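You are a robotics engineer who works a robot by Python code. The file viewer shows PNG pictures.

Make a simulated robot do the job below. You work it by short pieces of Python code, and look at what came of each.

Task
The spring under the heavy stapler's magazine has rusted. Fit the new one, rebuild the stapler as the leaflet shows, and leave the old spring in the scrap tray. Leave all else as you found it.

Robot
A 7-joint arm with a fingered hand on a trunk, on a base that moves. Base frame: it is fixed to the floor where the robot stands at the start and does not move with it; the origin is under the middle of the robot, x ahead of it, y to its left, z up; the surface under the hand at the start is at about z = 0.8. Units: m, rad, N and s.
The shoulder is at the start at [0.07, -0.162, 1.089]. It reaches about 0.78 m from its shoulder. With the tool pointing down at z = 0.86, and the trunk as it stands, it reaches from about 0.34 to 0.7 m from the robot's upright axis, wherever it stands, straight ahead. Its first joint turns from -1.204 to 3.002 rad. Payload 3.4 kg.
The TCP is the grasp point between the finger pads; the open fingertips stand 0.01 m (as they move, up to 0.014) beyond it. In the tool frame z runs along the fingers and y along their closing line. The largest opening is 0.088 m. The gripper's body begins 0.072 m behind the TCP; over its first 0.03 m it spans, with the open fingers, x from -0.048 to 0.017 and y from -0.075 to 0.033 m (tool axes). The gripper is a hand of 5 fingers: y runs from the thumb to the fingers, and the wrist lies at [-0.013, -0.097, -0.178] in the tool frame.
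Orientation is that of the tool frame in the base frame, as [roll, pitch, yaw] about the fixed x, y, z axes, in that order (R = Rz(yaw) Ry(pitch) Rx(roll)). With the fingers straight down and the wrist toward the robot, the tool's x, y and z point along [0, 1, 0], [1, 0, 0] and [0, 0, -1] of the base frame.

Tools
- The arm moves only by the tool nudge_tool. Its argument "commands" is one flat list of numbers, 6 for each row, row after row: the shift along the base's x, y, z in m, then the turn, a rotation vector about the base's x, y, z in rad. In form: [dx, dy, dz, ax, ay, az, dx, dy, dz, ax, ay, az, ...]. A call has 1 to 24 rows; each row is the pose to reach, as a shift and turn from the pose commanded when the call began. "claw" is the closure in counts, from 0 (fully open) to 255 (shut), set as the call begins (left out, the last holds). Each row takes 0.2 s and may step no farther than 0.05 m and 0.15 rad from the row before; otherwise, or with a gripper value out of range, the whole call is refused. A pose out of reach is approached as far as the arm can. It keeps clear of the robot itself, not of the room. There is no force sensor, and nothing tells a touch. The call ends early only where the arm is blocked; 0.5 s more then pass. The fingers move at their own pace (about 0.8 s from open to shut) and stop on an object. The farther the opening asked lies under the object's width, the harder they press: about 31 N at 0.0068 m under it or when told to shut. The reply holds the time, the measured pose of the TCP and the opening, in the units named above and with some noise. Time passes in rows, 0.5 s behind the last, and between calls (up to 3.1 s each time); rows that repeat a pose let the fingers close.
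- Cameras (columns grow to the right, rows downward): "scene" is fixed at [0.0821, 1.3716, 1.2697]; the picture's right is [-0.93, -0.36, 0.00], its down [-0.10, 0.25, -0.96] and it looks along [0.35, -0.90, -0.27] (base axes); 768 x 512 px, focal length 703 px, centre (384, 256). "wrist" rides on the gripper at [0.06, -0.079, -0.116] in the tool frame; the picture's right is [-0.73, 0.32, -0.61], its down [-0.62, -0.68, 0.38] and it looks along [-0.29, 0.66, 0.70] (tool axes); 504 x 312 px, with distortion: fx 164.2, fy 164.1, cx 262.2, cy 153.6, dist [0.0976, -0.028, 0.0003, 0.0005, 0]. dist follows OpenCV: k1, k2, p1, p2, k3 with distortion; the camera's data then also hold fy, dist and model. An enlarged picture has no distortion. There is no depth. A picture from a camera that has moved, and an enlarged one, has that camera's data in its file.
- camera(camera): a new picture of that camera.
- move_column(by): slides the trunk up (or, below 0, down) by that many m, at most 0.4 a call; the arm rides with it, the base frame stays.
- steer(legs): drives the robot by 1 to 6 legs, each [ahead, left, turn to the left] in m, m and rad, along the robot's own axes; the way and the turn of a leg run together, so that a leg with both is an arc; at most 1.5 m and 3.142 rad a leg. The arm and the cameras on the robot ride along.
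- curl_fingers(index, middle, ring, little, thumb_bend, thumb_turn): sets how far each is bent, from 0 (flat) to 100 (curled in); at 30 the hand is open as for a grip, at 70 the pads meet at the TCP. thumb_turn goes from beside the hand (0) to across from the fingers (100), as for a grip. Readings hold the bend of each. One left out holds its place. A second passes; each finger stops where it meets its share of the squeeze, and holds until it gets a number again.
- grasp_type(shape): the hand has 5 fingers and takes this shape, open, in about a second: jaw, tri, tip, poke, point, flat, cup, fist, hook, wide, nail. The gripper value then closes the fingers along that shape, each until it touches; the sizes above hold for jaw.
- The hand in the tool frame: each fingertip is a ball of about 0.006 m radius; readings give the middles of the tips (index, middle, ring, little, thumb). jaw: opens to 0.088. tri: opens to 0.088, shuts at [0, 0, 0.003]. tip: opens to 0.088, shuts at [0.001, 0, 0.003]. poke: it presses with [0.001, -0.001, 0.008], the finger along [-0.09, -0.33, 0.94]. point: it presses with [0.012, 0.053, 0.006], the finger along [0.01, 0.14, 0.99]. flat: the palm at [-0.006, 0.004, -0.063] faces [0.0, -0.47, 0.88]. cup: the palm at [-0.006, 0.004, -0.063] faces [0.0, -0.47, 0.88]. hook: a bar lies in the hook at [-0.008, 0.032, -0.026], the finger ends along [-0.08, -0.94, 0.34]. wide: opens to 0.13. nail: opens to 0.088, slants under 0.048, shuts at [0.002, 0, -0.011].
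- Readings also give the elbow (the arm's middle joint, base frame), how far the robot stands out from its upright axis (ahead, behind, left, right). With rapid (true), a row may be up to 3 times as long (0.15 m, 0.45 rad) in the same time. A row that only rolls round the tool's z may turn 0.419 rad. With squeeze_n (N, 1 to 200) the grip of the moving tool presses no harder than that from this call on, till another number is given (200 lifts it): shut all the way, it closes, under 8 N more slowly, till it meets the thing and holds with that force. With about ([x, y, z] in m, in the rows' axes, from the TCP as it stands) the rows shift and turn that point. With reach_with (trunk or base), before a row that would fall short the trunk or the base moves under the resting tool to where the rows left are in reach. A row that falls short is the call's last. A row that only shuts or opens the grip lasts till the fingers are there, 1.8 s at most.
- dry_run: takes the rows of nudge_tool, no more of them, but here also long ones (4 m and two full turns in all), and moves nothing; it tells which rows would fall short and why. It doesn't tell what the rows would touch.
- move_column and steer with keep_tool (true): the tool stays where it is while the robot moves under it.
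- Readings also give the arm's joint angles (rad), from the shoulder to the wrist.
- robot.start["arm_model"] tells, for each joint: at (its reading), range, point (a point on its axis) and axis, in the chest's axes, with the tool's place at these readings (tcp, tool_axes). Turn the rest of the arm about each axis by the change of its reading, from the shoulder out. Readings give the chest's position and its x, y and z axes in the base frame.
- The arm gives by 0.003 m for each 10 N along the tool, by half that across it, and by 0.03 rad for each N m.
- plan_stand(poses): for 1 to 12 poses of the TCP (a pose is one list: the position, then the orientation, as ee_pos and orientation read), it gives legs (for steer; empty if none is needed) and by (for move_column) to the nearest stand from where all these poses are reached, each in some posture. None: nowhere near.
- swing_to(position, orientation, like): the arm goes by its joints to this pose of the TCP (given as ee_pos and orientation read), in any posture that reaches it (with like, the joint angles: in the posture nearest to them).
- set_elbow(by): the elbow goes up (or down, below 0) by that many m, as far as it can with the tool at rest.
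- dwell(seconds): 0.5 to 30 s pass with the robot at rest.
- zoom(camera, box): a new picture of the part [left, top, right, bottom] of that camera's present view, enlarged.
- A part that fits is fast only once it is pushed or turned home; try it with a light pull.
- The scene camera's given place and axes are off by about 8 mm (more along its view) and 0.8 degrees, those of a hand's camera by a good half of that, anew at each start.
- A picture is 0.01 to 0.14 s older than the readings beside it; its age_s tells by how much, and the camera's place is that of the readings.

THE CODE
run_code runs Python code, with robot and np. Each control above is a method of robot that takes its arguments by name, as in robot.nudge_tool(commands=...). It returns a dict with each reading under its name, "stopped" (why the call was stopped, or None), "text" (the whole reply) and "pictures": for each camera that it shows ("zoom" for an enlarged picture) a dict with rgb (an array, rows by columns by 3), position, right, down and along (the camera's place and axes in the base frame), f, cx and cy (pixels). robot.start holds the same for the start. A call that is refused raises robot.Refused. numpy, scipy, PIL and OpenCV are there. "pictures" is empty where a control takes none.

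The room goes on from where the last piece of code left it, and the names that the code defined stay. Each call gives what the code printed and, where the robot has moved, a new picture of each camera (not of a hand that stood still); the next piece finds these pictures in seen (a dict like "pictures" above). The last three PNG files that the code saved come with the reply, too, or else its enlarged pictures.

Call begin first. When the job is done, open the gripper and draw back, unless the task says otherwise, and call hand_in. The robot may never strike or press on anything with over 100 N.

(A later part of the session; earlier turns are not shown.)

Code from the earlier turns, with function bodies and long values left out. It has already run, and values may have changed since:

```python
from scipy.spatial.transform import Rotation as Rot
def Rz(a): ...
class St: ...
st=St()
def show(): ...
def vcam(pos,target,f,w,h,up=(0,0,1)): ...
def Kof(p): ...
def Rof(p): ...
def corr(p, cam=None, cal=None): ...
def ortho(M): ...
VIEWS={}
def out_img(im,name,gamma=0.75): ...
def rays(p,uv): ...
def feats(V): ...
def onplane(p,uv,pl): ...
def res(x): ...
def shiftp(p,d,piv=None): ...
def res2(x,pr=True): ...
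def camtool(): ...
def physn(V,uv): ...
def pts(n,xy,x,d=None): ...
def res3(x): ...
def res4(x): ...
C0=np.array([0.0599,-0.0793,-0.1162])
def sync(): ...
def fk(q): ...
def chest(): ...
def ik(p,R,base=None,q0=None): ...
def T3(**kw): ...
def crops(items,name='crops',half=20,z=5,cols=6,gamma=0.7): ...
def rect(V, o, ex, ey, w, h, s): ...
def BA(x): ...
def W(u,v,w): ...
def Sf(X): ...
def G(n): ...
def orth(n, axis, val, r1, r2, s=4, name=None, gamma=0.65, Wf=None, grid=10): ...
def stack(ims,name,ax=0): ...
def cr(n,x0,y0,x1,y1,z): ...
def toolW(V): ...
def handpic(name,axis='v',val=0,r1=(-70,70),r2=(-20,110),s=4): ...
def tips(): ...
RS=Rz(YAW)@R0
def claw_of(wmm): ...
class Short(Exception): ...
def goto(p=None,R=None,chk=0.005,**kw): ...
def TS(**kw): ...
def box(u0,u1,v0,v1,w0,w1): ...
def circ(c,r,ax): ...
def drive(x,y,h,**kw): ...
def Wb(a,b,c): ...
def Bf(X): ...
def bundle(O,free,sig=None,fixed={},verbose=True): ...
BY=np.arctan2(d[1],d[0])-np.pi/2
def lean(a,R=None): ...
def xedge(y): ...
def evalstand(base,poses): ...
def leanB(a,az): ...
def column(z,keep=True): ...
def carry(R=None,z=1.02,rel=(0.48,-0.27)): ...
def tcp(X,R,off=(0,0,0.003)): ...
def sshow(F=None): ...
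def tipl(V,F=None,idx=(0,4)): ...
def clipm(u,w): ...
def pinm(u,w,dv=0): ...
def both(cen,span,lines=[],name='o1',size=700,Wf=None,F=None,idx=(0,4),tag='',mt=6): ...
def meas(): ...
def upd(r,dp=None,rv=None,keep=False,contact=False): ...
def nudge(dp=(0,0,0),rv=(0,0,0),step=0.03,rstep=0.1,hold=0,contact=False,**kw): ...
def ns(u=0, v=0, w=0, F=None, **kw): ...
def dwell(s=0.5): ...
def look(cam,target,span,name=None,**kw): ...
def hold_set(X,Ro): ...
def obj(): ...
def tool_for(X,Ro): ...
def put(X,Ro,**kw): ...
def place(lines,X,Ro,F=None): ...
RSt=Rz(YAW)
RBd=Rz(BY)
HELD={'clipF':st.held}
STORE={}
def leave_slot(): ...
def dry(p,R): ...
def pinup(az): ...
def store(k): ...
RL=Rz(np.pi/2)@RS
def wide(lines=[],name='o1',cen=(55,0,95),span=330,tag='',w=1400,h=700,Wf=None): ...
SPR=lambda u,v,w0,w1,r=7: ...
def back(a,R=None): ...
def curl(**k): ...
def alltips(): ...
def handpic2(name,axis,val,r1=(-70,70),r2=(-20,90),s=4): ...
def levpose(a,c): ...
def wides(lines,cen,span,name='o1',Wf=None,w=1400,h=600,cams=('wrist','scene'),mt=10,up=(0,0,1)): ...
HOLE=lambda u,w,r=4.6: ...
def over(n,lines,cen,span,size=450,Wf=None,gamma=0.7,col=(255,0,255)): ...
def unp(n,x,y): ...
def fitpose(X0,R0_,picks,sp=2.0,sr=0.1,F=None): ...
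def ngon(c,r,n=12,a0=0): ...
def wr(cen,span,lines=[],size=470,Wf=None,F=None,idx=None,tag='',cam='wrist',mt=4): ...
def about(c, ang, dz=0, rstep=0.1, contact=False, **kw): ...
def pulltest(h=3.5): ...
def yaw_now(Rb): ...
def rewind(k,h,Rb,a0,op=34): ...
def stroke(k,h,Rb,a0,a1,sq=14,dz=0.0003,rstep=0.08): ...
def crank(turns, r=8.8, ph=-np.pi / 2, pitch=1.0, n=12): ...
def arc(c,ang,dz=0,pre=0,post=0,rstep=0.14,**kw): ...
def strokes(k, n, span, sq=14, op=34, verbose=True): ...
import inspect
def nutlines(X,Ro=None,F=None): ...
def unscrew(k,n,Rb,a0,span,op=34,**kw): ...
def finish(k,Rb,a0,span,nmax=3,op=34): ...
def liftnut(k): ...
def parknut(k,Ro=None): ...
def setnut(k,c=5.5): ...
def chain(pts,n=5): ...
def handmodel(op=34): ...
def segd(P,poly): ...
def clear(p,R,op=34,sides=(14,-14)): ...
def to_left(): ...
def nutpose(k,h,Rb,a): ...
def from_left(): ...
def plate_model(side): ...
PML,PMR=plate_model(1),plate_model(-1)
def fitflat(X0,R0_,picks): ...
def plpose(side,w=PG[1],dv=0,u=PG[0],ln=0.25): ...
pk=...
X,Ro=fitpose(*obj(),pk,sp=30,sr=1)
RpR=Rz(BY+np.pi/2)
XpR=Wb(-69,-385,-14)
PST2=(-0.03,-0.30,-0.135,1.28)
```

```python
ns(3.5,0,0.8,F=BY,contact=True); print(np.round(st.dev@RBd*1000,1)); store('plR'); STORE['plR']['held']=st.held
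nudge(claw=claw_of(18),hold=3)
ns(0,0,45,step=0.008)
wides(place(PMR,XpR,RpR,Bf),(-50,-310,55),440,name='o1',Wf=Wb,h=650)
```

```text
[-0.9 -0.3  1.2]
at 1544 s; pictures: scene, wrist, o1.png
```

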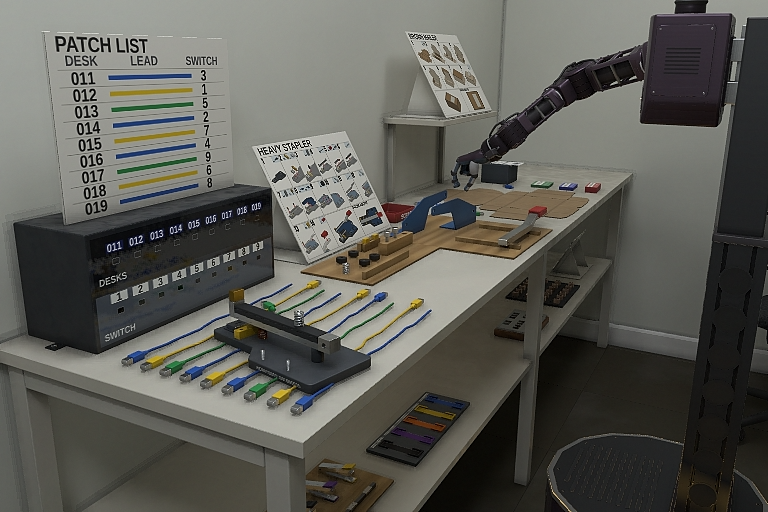

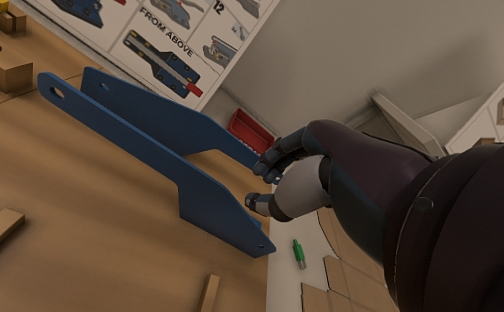

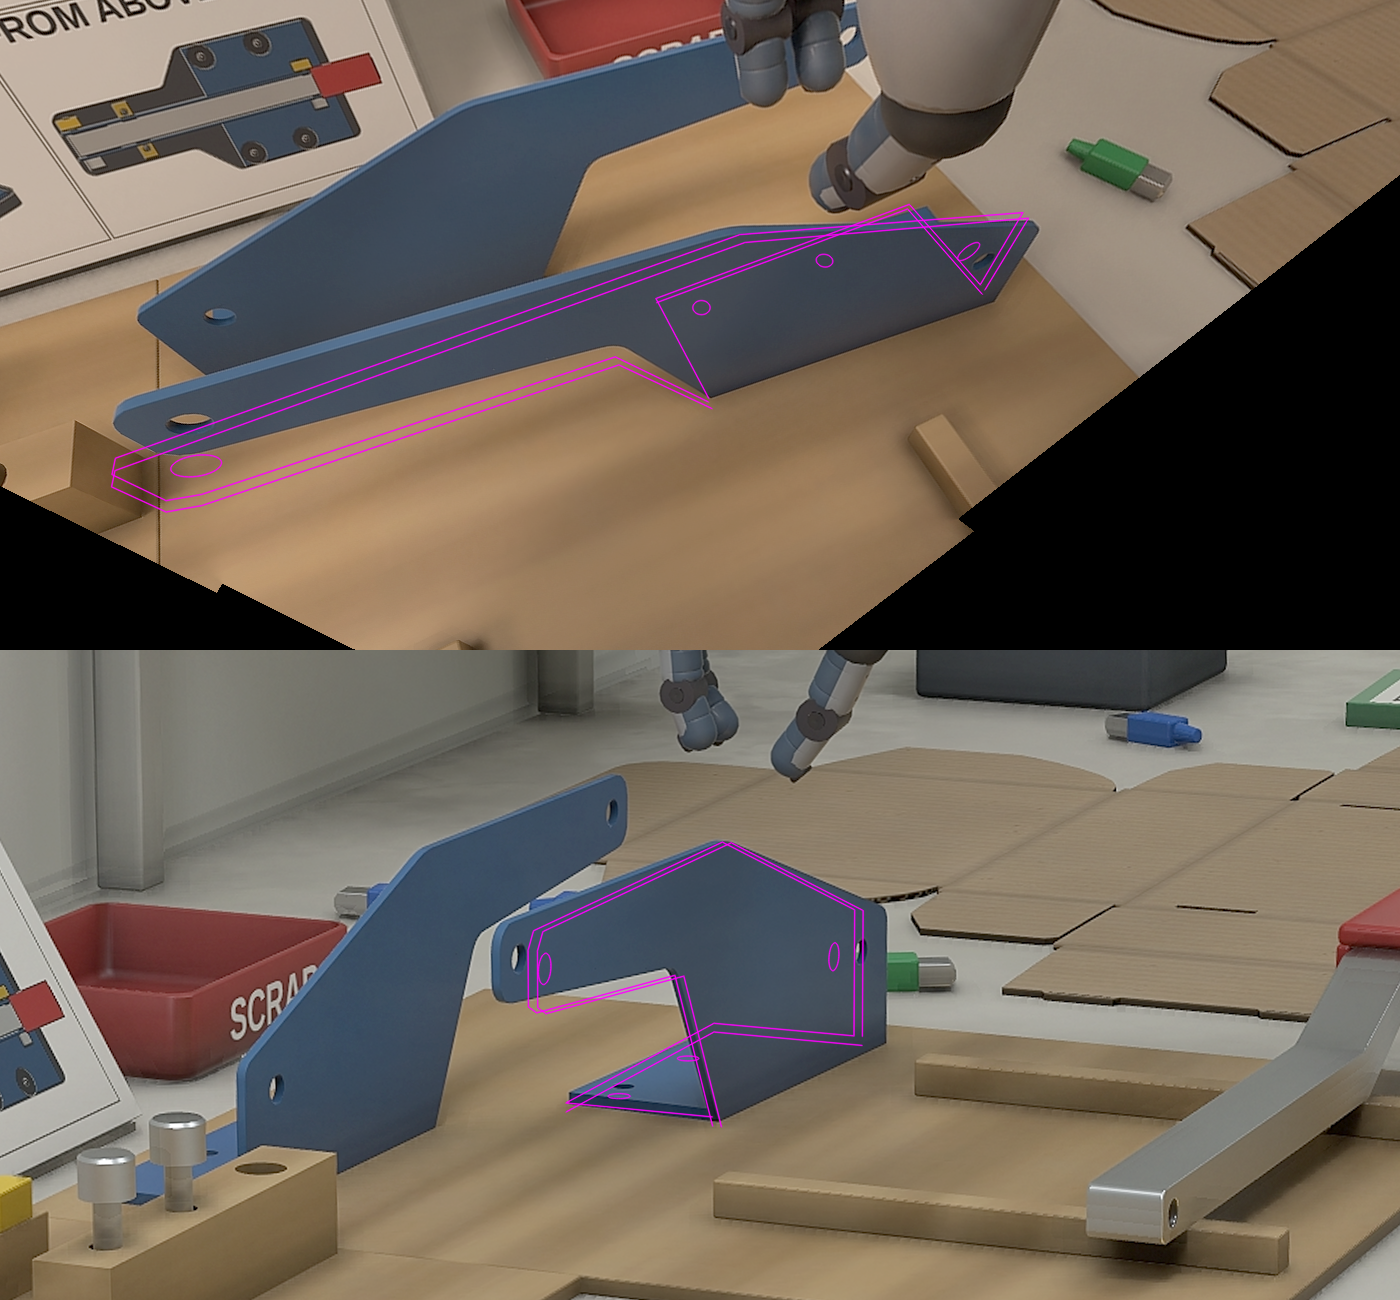

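```python
STORE['plR']['rest']=fitflat(XpR,RpR,[((204,-12.5,97),'wristW',(190,424)),((-33,-12.5,53.8),'wristW',(983,261)),((73,-12.5,20),'wristW',(709,399)),((-52,-12.5,20),'wristW',(994,302))])
ns(0,0,90,step=0.03); carry(RS,z=1.03); column(1.30); drive(0.04,0.3,-0.135); drive(0.10,0.64,-0.12)
nudge(claw=claw_of(36),hold=1)
R=lean(-0.5,RL); goto(W(130,-10,190),R); goto(W(130,-10,110),R,step=0.02)
MAG=box(-44,-22,-11,11,43.5,66)+box(-22,179,-11,11,43.5,53)+box(179,194,-11,11,43.5,71)+box(179,192,-10,10,71,89)+box(-21,178,-11,11,53,66)
print(Sf(st.p+st.R@C0))
wides([],(80,0,50),330,name='o1',h=650,mt=8); VIEWS['MG2']=VIEWS['wristW']; VIEWS['MG2s']=VIEWS['sceneW']
a=orth('MG2','v',-11,(-60,220),(10,100),s=5); b=orth('MG2s','v',11,(-60,220),(10,100),s=5); c=orth('MG1','v',11,(-60,220),(10,100),s=5)
stack([a,b,c],'o2')
```

```text
flat shift [-1.5  0.7  0. ] deg -4.36 res [ 2.5  0.2 -0.9  1.4 -0.3  0.  -1.6  0.7 -0. ]
[  69.5533 -135.0371  174.0361]
at 1562 s; pictures: scene, wrist, o1.png, o2.png
```

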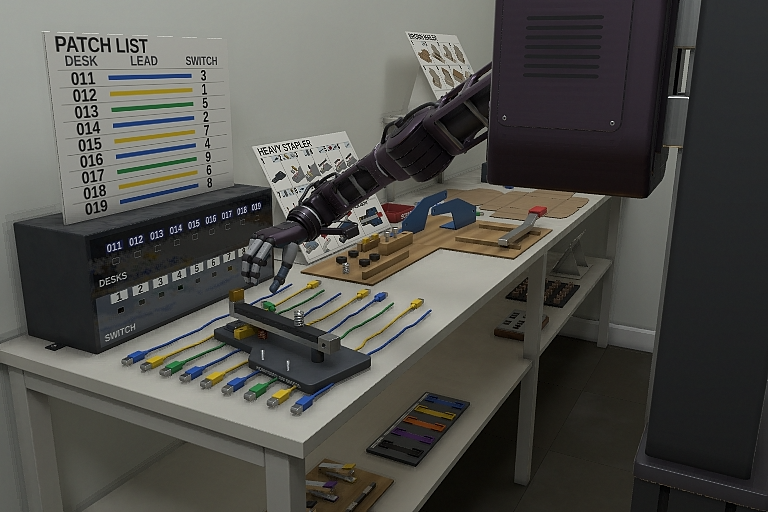

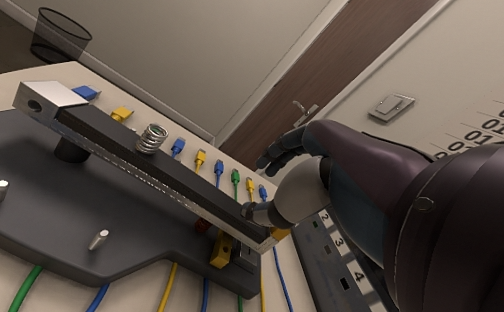

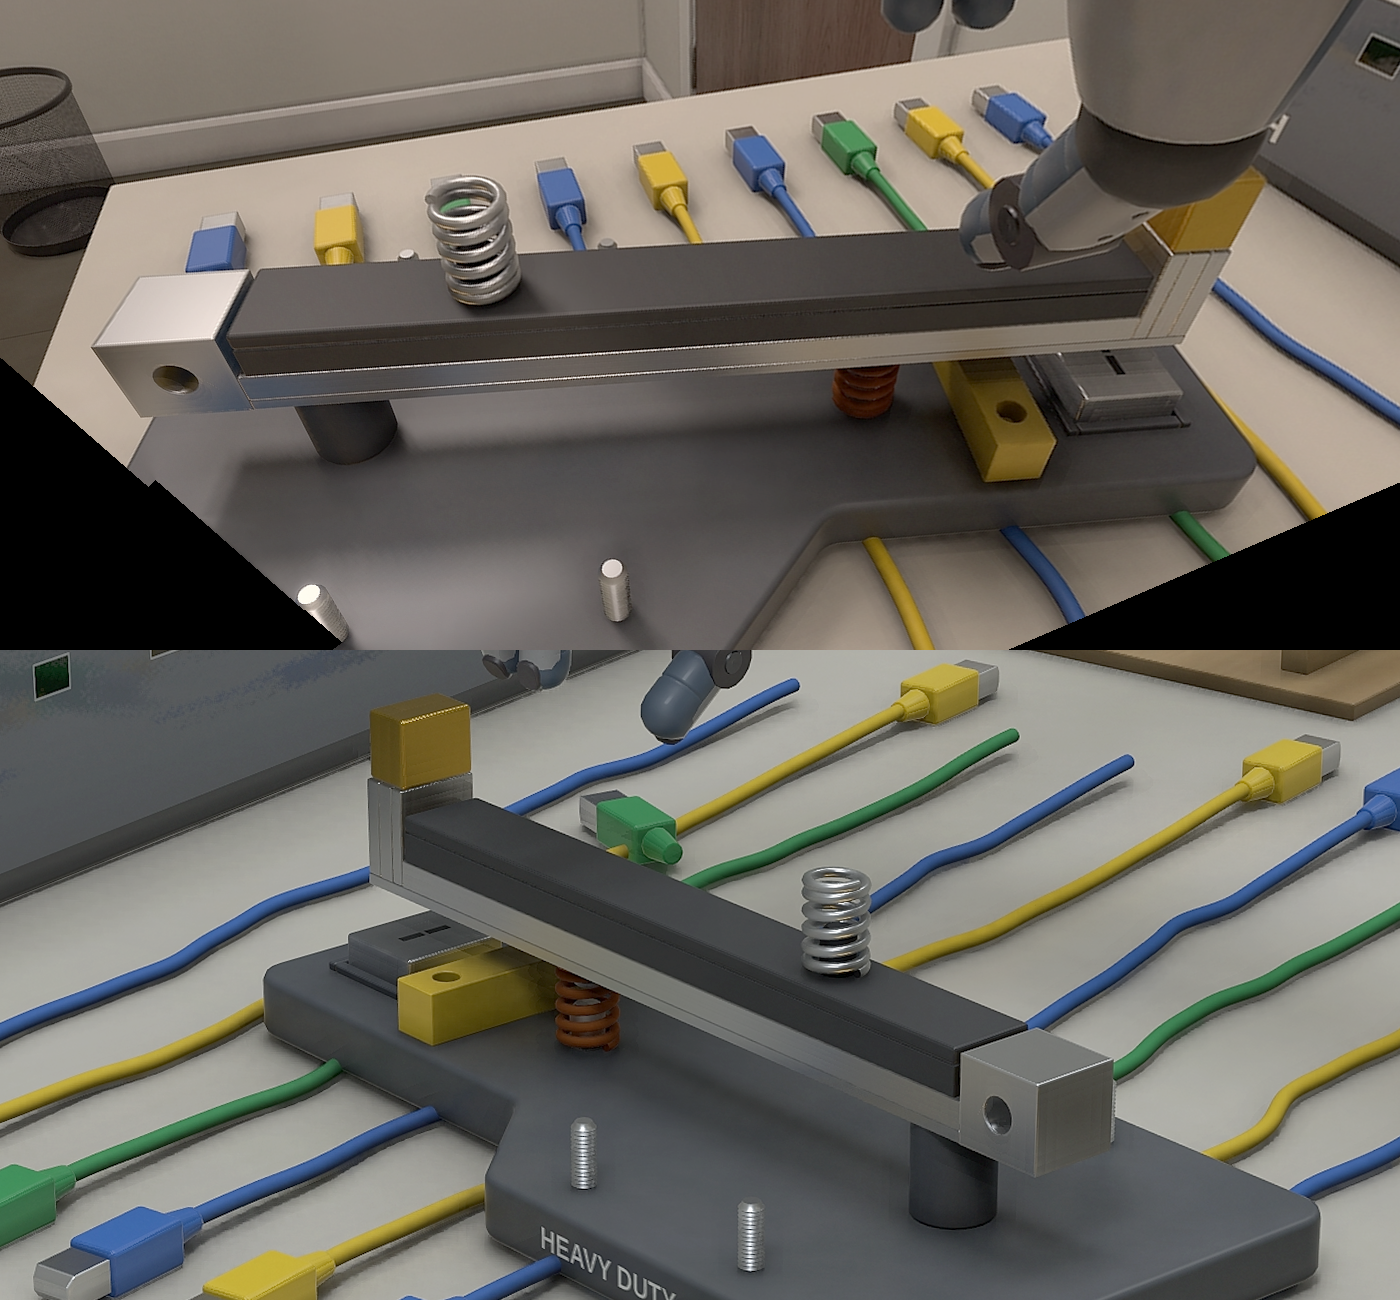

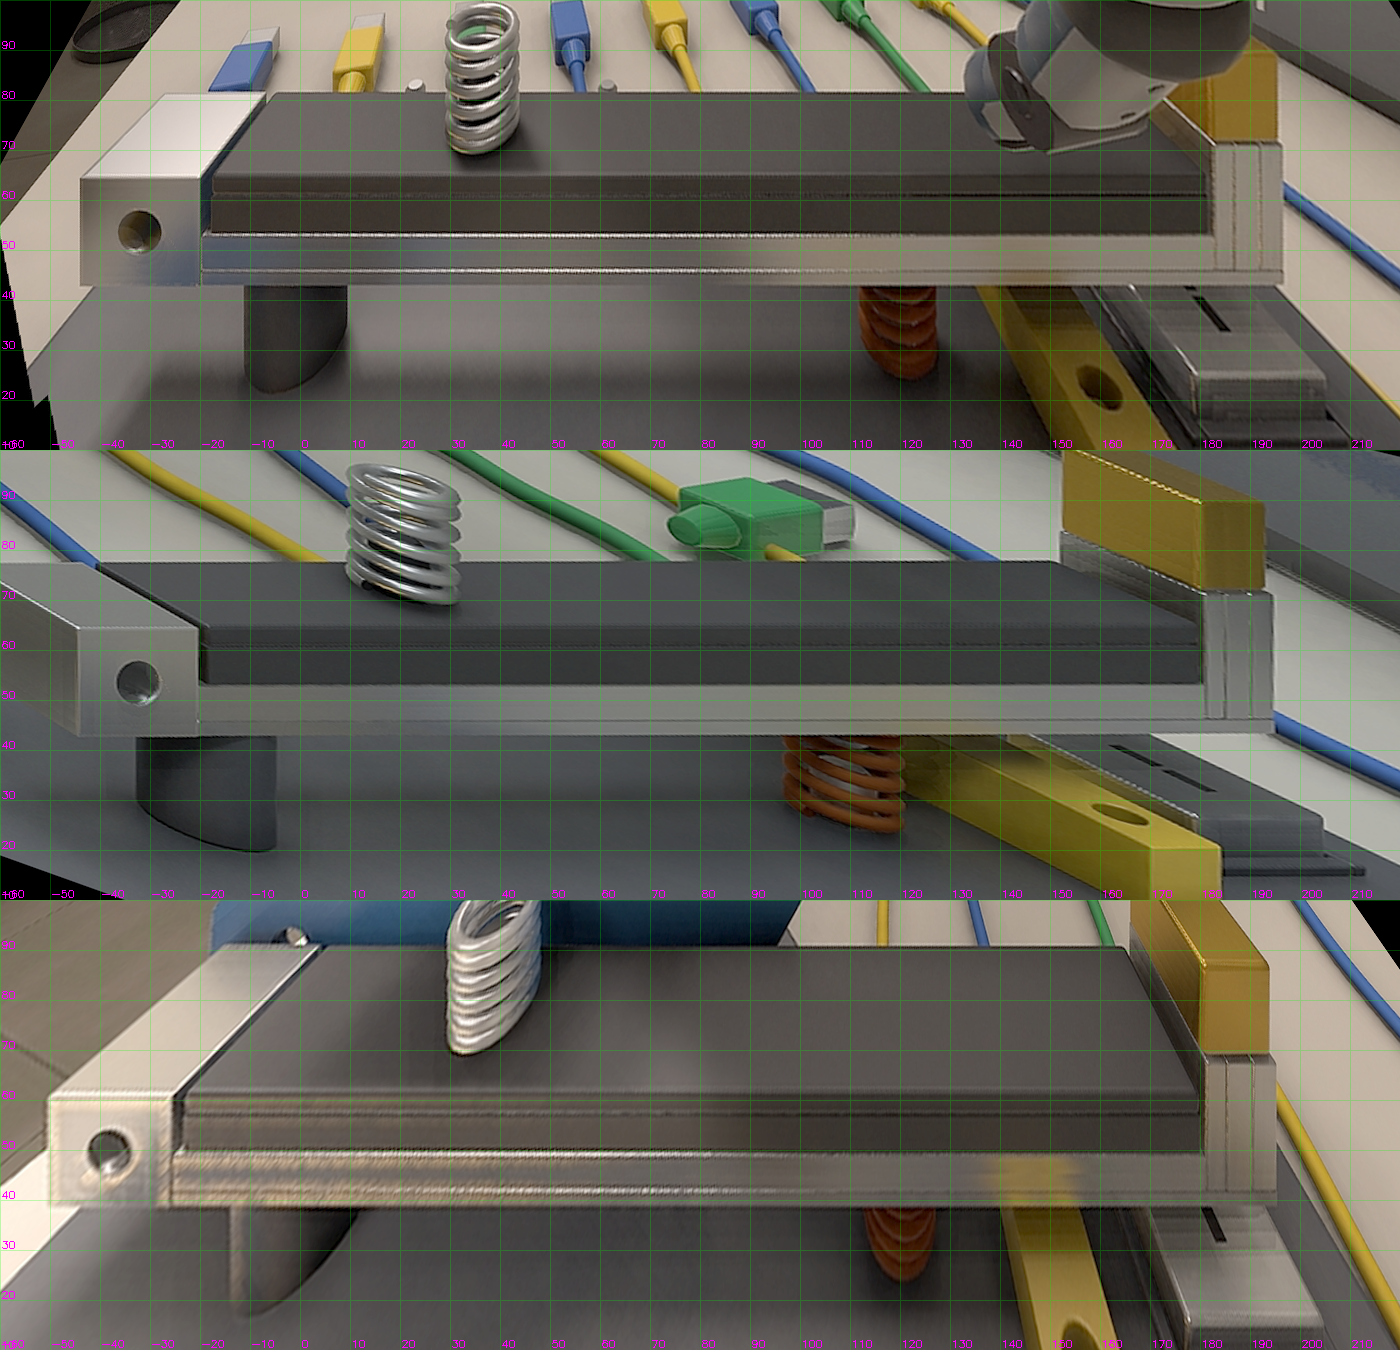

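```python
goto(W(110,0,170),RL)
nudge(claw=claw_of(20),hold=2); alltips()
for b in (92,86,82,78,74):
    curl(ring=b,little=b-4); t=np.array(st.r['fingertips'])*1000; print(b,t[2].round(1),t[3].round(1),st.r['bend'])
curl(ring=82,little=78)
im=handpic2('h_ring','v',-22); im2=handpic2('h_ring2','u',0)
stack([im,im2],'o1',1)
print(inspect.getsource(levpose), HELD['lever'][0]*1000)
```

```text
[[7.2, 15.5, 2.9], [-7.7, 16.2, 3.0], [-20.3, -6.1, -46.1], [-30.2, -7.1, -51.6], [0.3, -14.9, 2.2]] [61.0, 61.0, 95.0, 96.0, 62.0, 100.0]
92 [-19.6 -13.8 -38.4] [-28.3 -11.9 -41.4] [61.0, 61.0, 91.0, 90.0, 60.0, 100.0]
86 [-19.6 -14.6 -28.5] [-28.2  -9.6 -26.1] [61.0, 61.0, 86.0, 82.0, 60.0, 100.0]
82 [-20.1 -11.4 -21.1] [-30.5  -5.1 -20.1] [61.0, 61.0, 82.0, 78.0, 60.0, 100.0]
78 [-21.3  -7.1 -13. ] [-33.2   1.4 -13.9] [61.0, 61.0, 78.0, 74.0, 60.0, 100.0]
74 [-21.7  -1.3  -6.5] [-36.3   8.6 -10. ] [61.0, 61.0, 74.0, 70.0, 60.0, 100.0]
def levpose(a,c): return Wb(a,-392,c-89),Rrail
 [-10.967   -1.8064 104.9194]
at 1571 s; pictures: scene, wrist, o1.png
```

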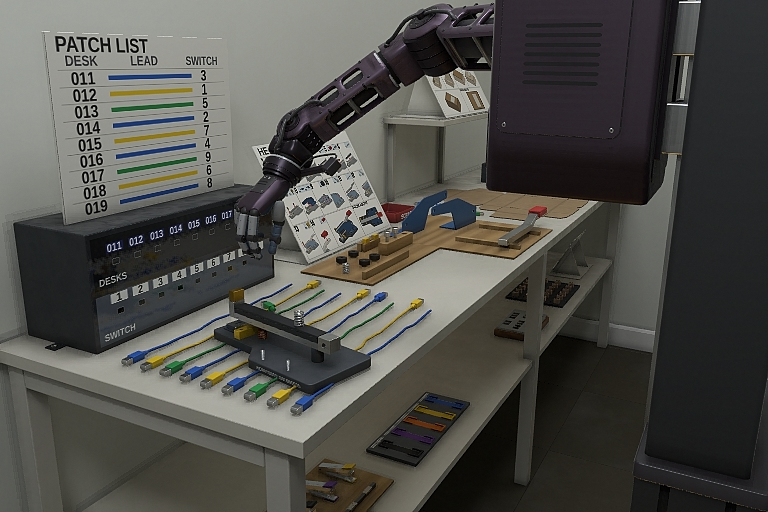

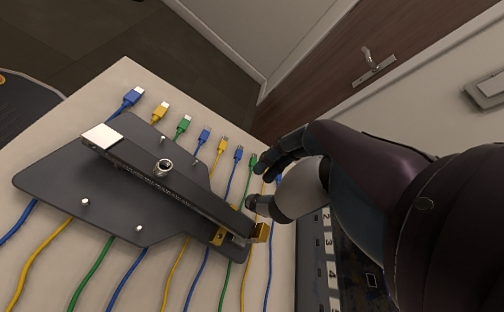

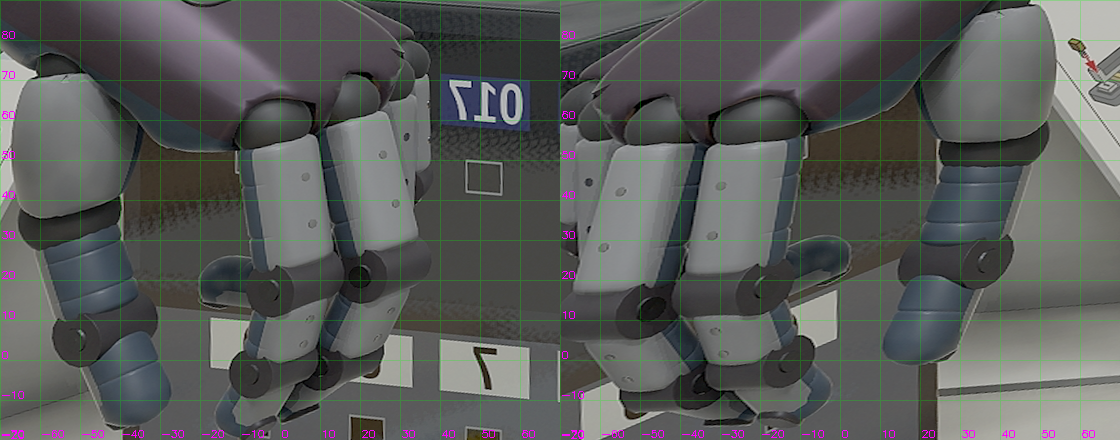

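```python
MAG=box(-44,-20,-11,11,43,65)+box(-20,181,-11,11,43,53)+box(181,195,-11,11,43,71.5)+box(180,193,-10.5,10.5,72,90)+[[(-19,11,65),(180,11,65),(180,-11,65),(-19,-11,65),(-19,11,65)]]+circ((-32.5,11,53.7),4.3,'v')+circ((-32.5,-11,53.7),4.3,'v')
curl(ring=95,little=95)
nudge(claw=claw_of(35),hold=2)
RMg=lean(-0.04,RL)
def magpose(w=51,u=108): return tcp(W(u,0,w),RMg,(0,-0.0003,0.0025)),RMg
goto(*magpose(85),step=0.02); goto(*magpose(60),step=0.008); goto(*magpose(50.5),step=0.004)
sshow(); alltips(); both((108,0,55),100,MAG,idx=(0,1,4))
```

```text
tcp [108.2   0.3  52.6] idx [101.2  23.5  50.5] mid [115.3  24.5  49.7] th [108.4 -24.   49.4] w 34.8 q [ 1.23  0.5  -2.08  0.82 -0.36  0.73  1.42]
[[7.0, 23.1, 3.0], [-7.1, 24.1, 3.9], [-21.3, -5.6, -46.4], [-30.3, -6.6, -52.5], [-0.2, -24.4, 2.2]] [55.0, 54.0, 95.0, 96.0, 54.0, 100.0]
at 1577 s; pictures: scene, wrist, o1.png
```

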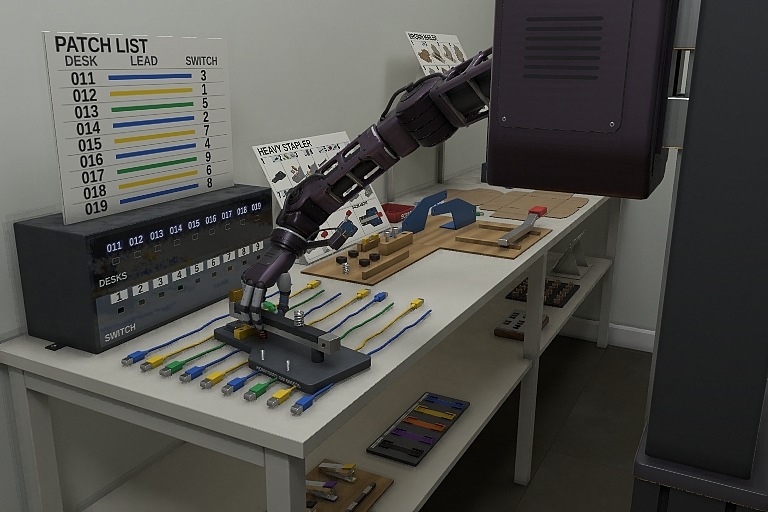

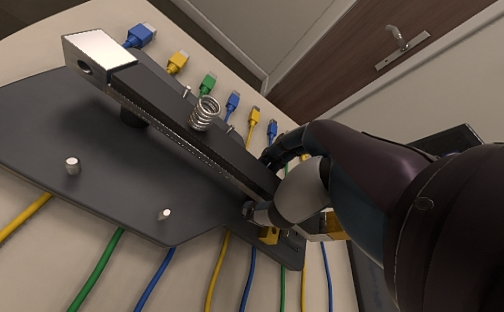

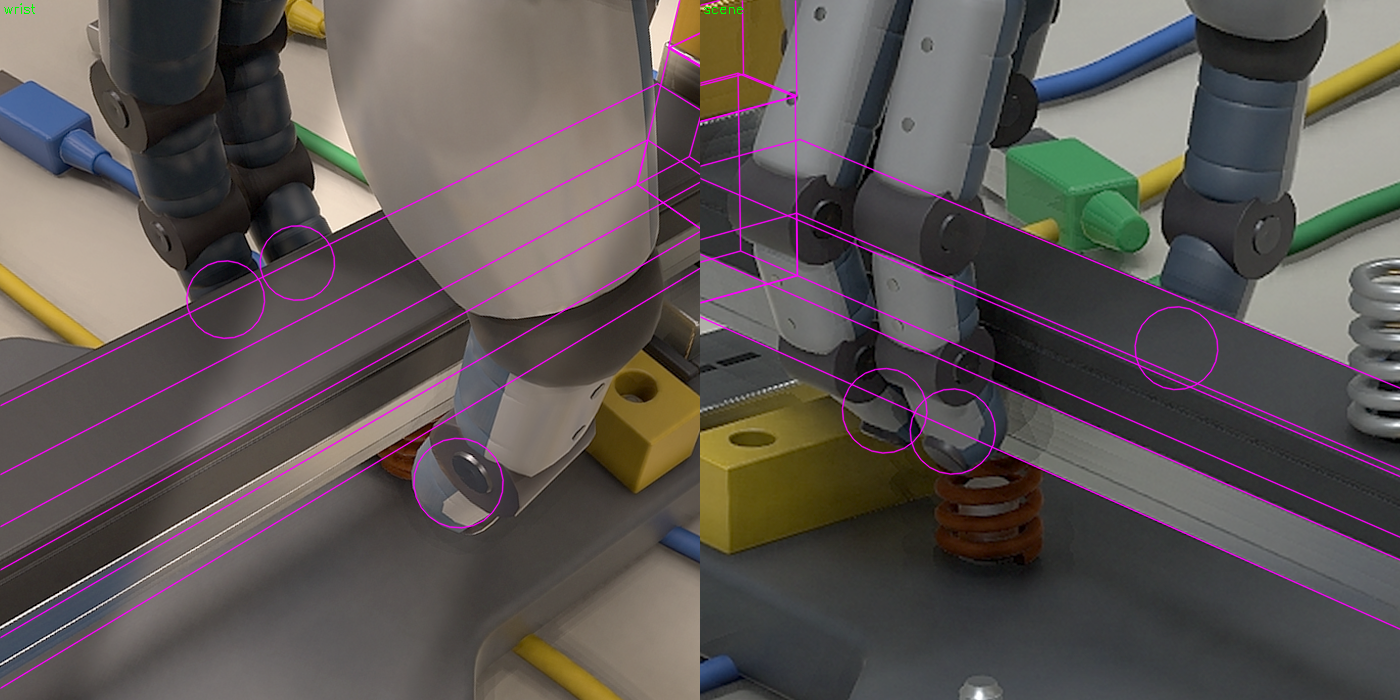

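```python
wides(MAG,(80,0,55),330,name='o2',h=600,mt=8); VIEWS['MG3']=VIEWS['wristW']; VIEWS['MG3s']=VIEWS['sceneW']
nudge(claw=255,squeeze_n=22,hold=5,contact=True); print(np.round(st.dev@RSt*1000,1),(st.devr*1000).round(0),st.w); alltips()
curl(ring=84,little=80); curl(ring=81,little=77); alltips(); print(np.round(st.dev@RSt*1000,1))
hold_set(W(0,0,0),RSt)
wides(MAG,(80,0,55),330,name='o1',h=600,mt=8)
```

```text
[ 0.7  0.5 -1.1] [-2. -4. -2.] 0.0173
[[7.8, 14.6, 3.0], [-6.3, 14.9, 2.0], [-21.3, -6.0, -54.1], [-31.3, -6.7, -58.2], [-0.5, -15.3, 1.6]] [62.0, 62.0, 100.0, 100.0, 61.0, 100.0]
[[7.8, 14.6, 3.0], [-6.3, 14.9, 2.0], [-21.3, -10.5, -31.5], [-28.8, -8.3, -37.5], [-0.5, -15.3, 1.6]] [62.0, 62.0, 87.0, 87.0, 61.0, 100.0]
[ 0.6  0.6 -1.1]
at 1581 s; pictures: scene, wrist, o2.png, o1.png
```

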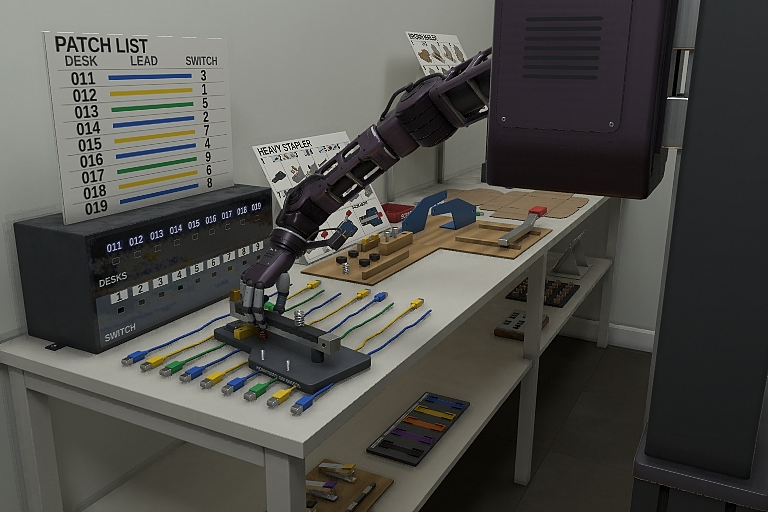

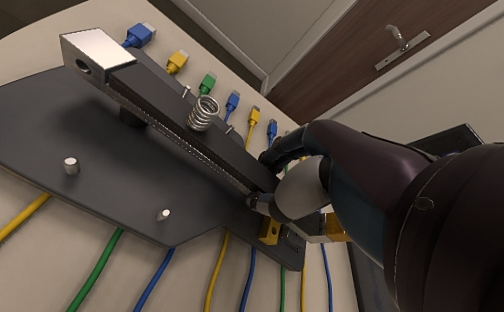

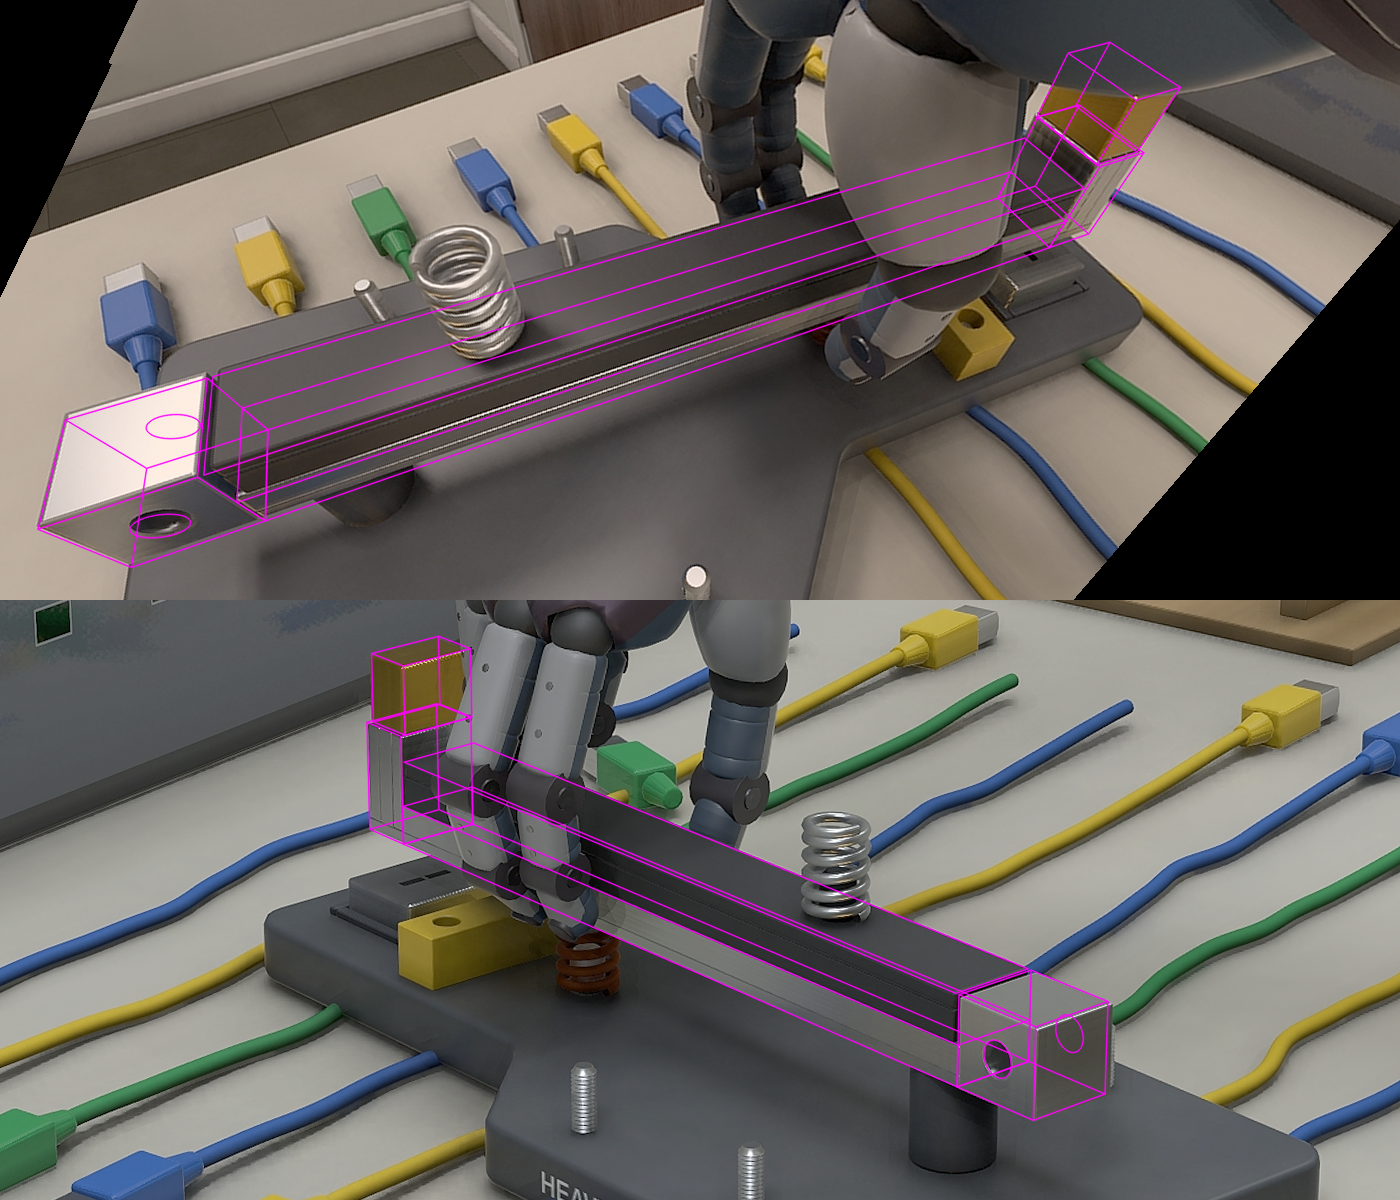

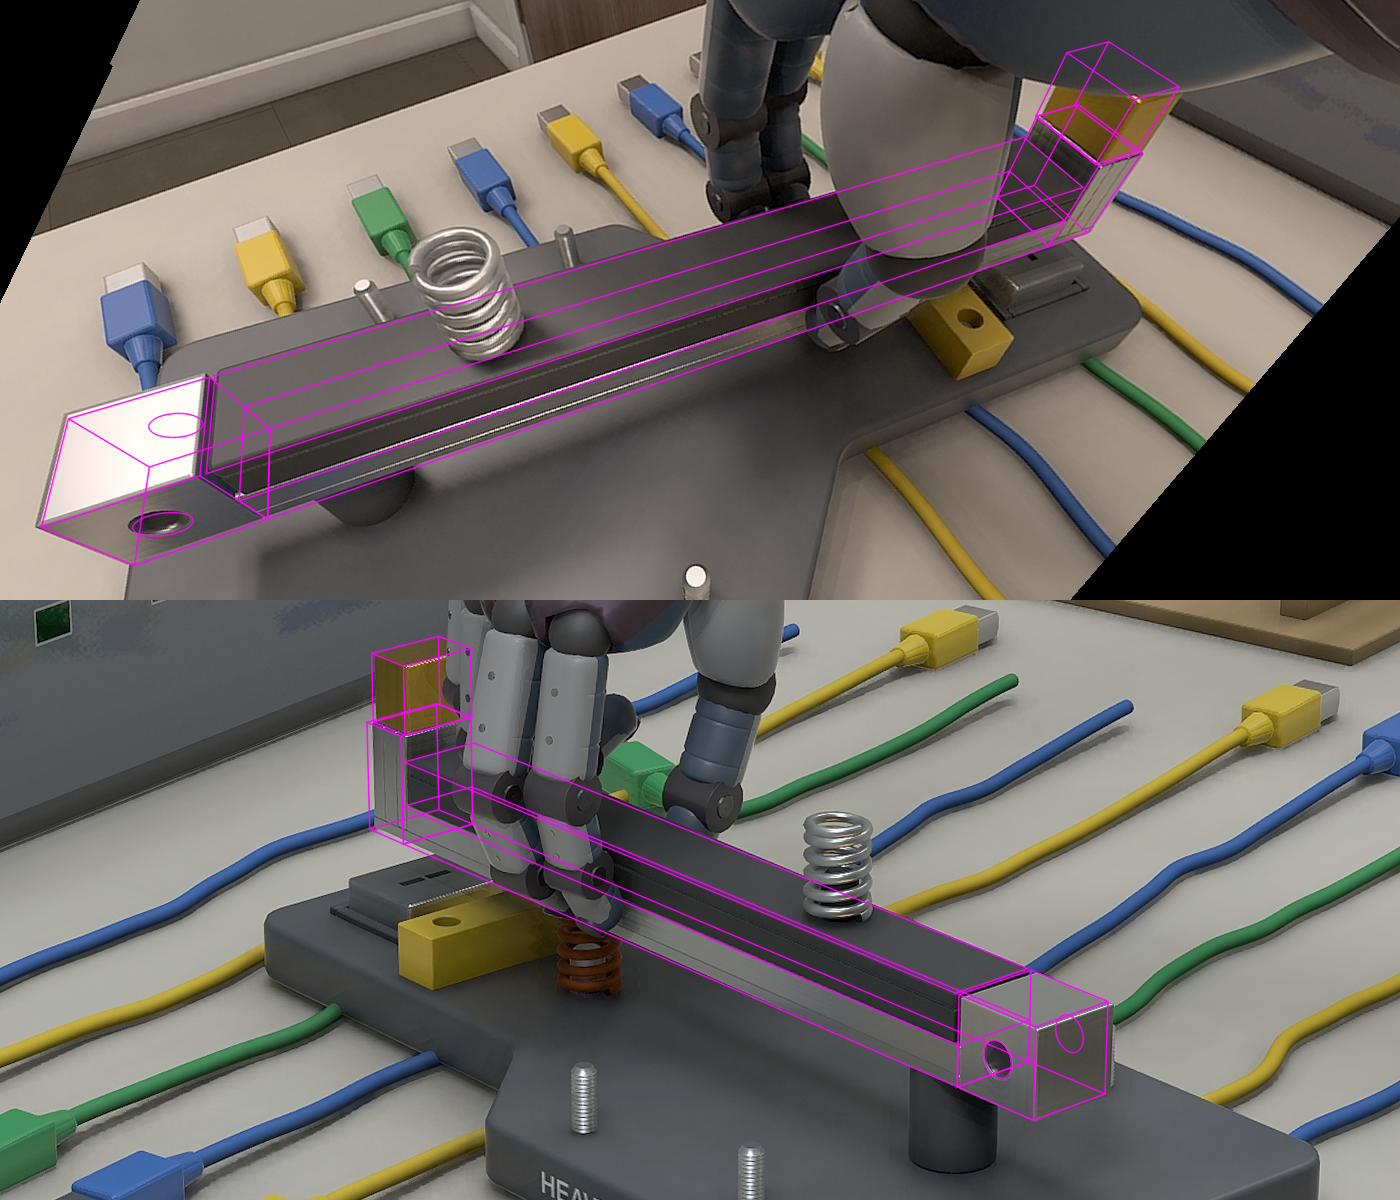

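```python
def bs(r,l):
    curl(ring=r,little=l); t=np.array(st.r['fingertips'])*1000; print((r,l),t[2].round(1),t[3].round(1),st.r['bend'],np.round(st.dev@RSt*1000,1)); return t
print('cover top in tool z',(st.R.T@(W(135,0,65)-st.pm))*1000)
bs(81,77); bs(78,74); bs(78,74)
```

```text
cover top in tool z [-26.2265  -0.2928 -13.5107]
(81, 77) [-20.3 -11.6 -18.7] [-29.3  -7.8 -26.6] [62.0, 62.0, 81.0, 81.0, 61.0, 100.0] [ 0.2 -0.6 -0.3]
(78, 74) [-21.3  -9.9 -15.2] [-30.6  -1.6 -18. ] [61.0, 60.0, 80.0, 76.0, 61.0, 100.0] [ 1.6 -0.6  0.8]
(78, 74) [-20.8  -9.6 -15.7] [-31.8   2.2 -15.1] [61.0, 60.0, 80.0, 74.0, 61.0, 100.0] [ 0.2 -0.   0.4]
at 1585 s; pictures: scene, wrist
```

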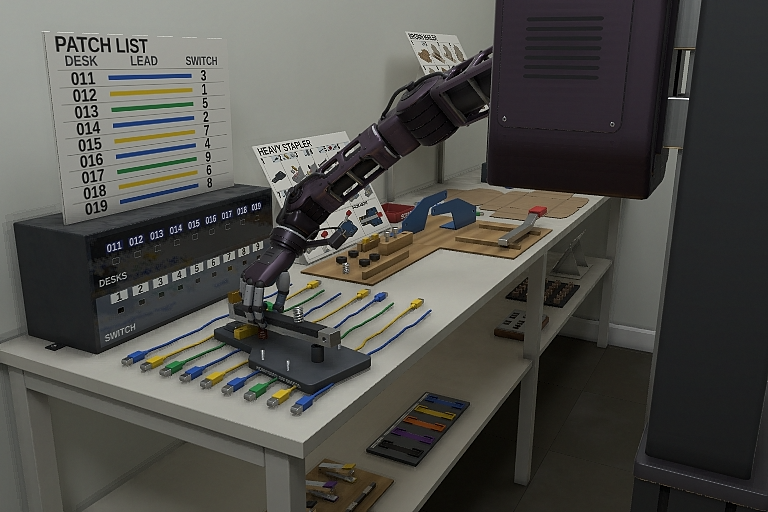

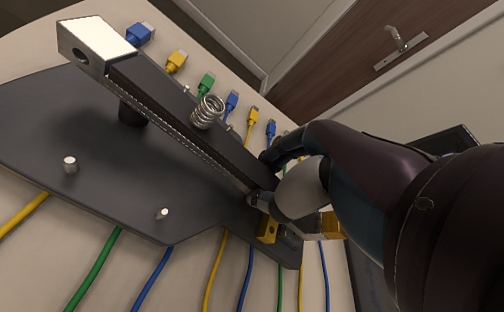

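```python
wides(MAG,(80,0,55),330,name='o1',h=650,mt=8); alltips()
```

```text
[[8.7, 15.5, 2.8], [-4.5, 15.9, 4.2], [-20.8, -9.6, -15.7], [-31.8, 2.2, -15.1], [0.8, -13.0, 0.4]] [61.0, 60.0, 80.0, 74.0, 61.0, 100.0]
at 1585 s; pictures: o1.png
```

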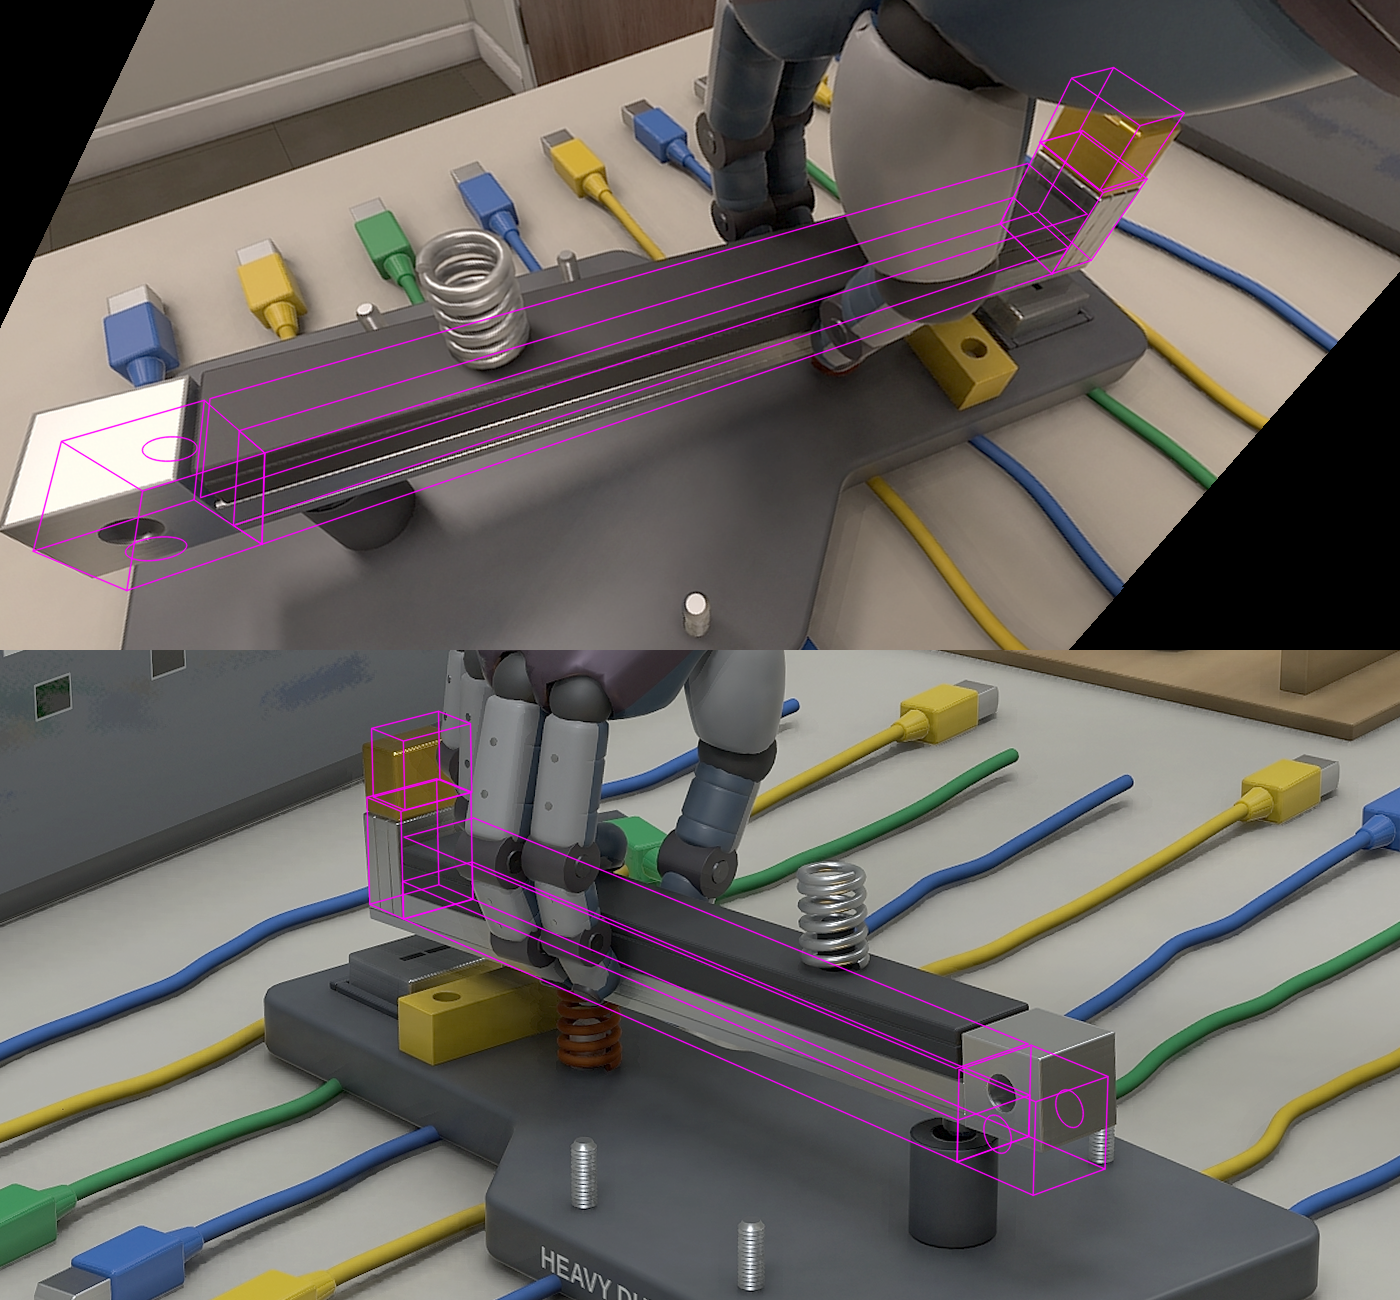

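```python
ns(0,0,2,contact=True); print(np.round(st.dev@RSt*1000,1))
bs(80,76)
ns(0,0,3,contact=True); print(np.round(st.dev@RSt*1000,1))
ns(0,0,3,contact=True); print(np.round(st.dev@RSt*1000,1))
wides(place(MAG,*obj()),(80,0,60),330,name='o1',h=650,mt=8); alltips()
```

```text
[ 0.1 -0.7  0.3]
(80, 76) [-20.9  -9.2 -17.9] [-32.6  -2.5 -17.3] [61.0, 60.0, 80.0, 76.0, 61.0, 100.0] [-1.9  0.4 -1.1]
[-1.2  0.4 -2. ]
[-1.5  1.1 -1. ]
[[8.7, 15.5, 2.8], [-4.5, 15.9, 4.2], [-21.2, -8.7, -17.3], [-32.6, -2.5, -17.3], [-0.1, -13.0, 0.9]] [61.0, 60.0, 80.0, 76.0, 61.0, 100.0]
at 1589 s; pictures: scene, wrist, o1.png
```

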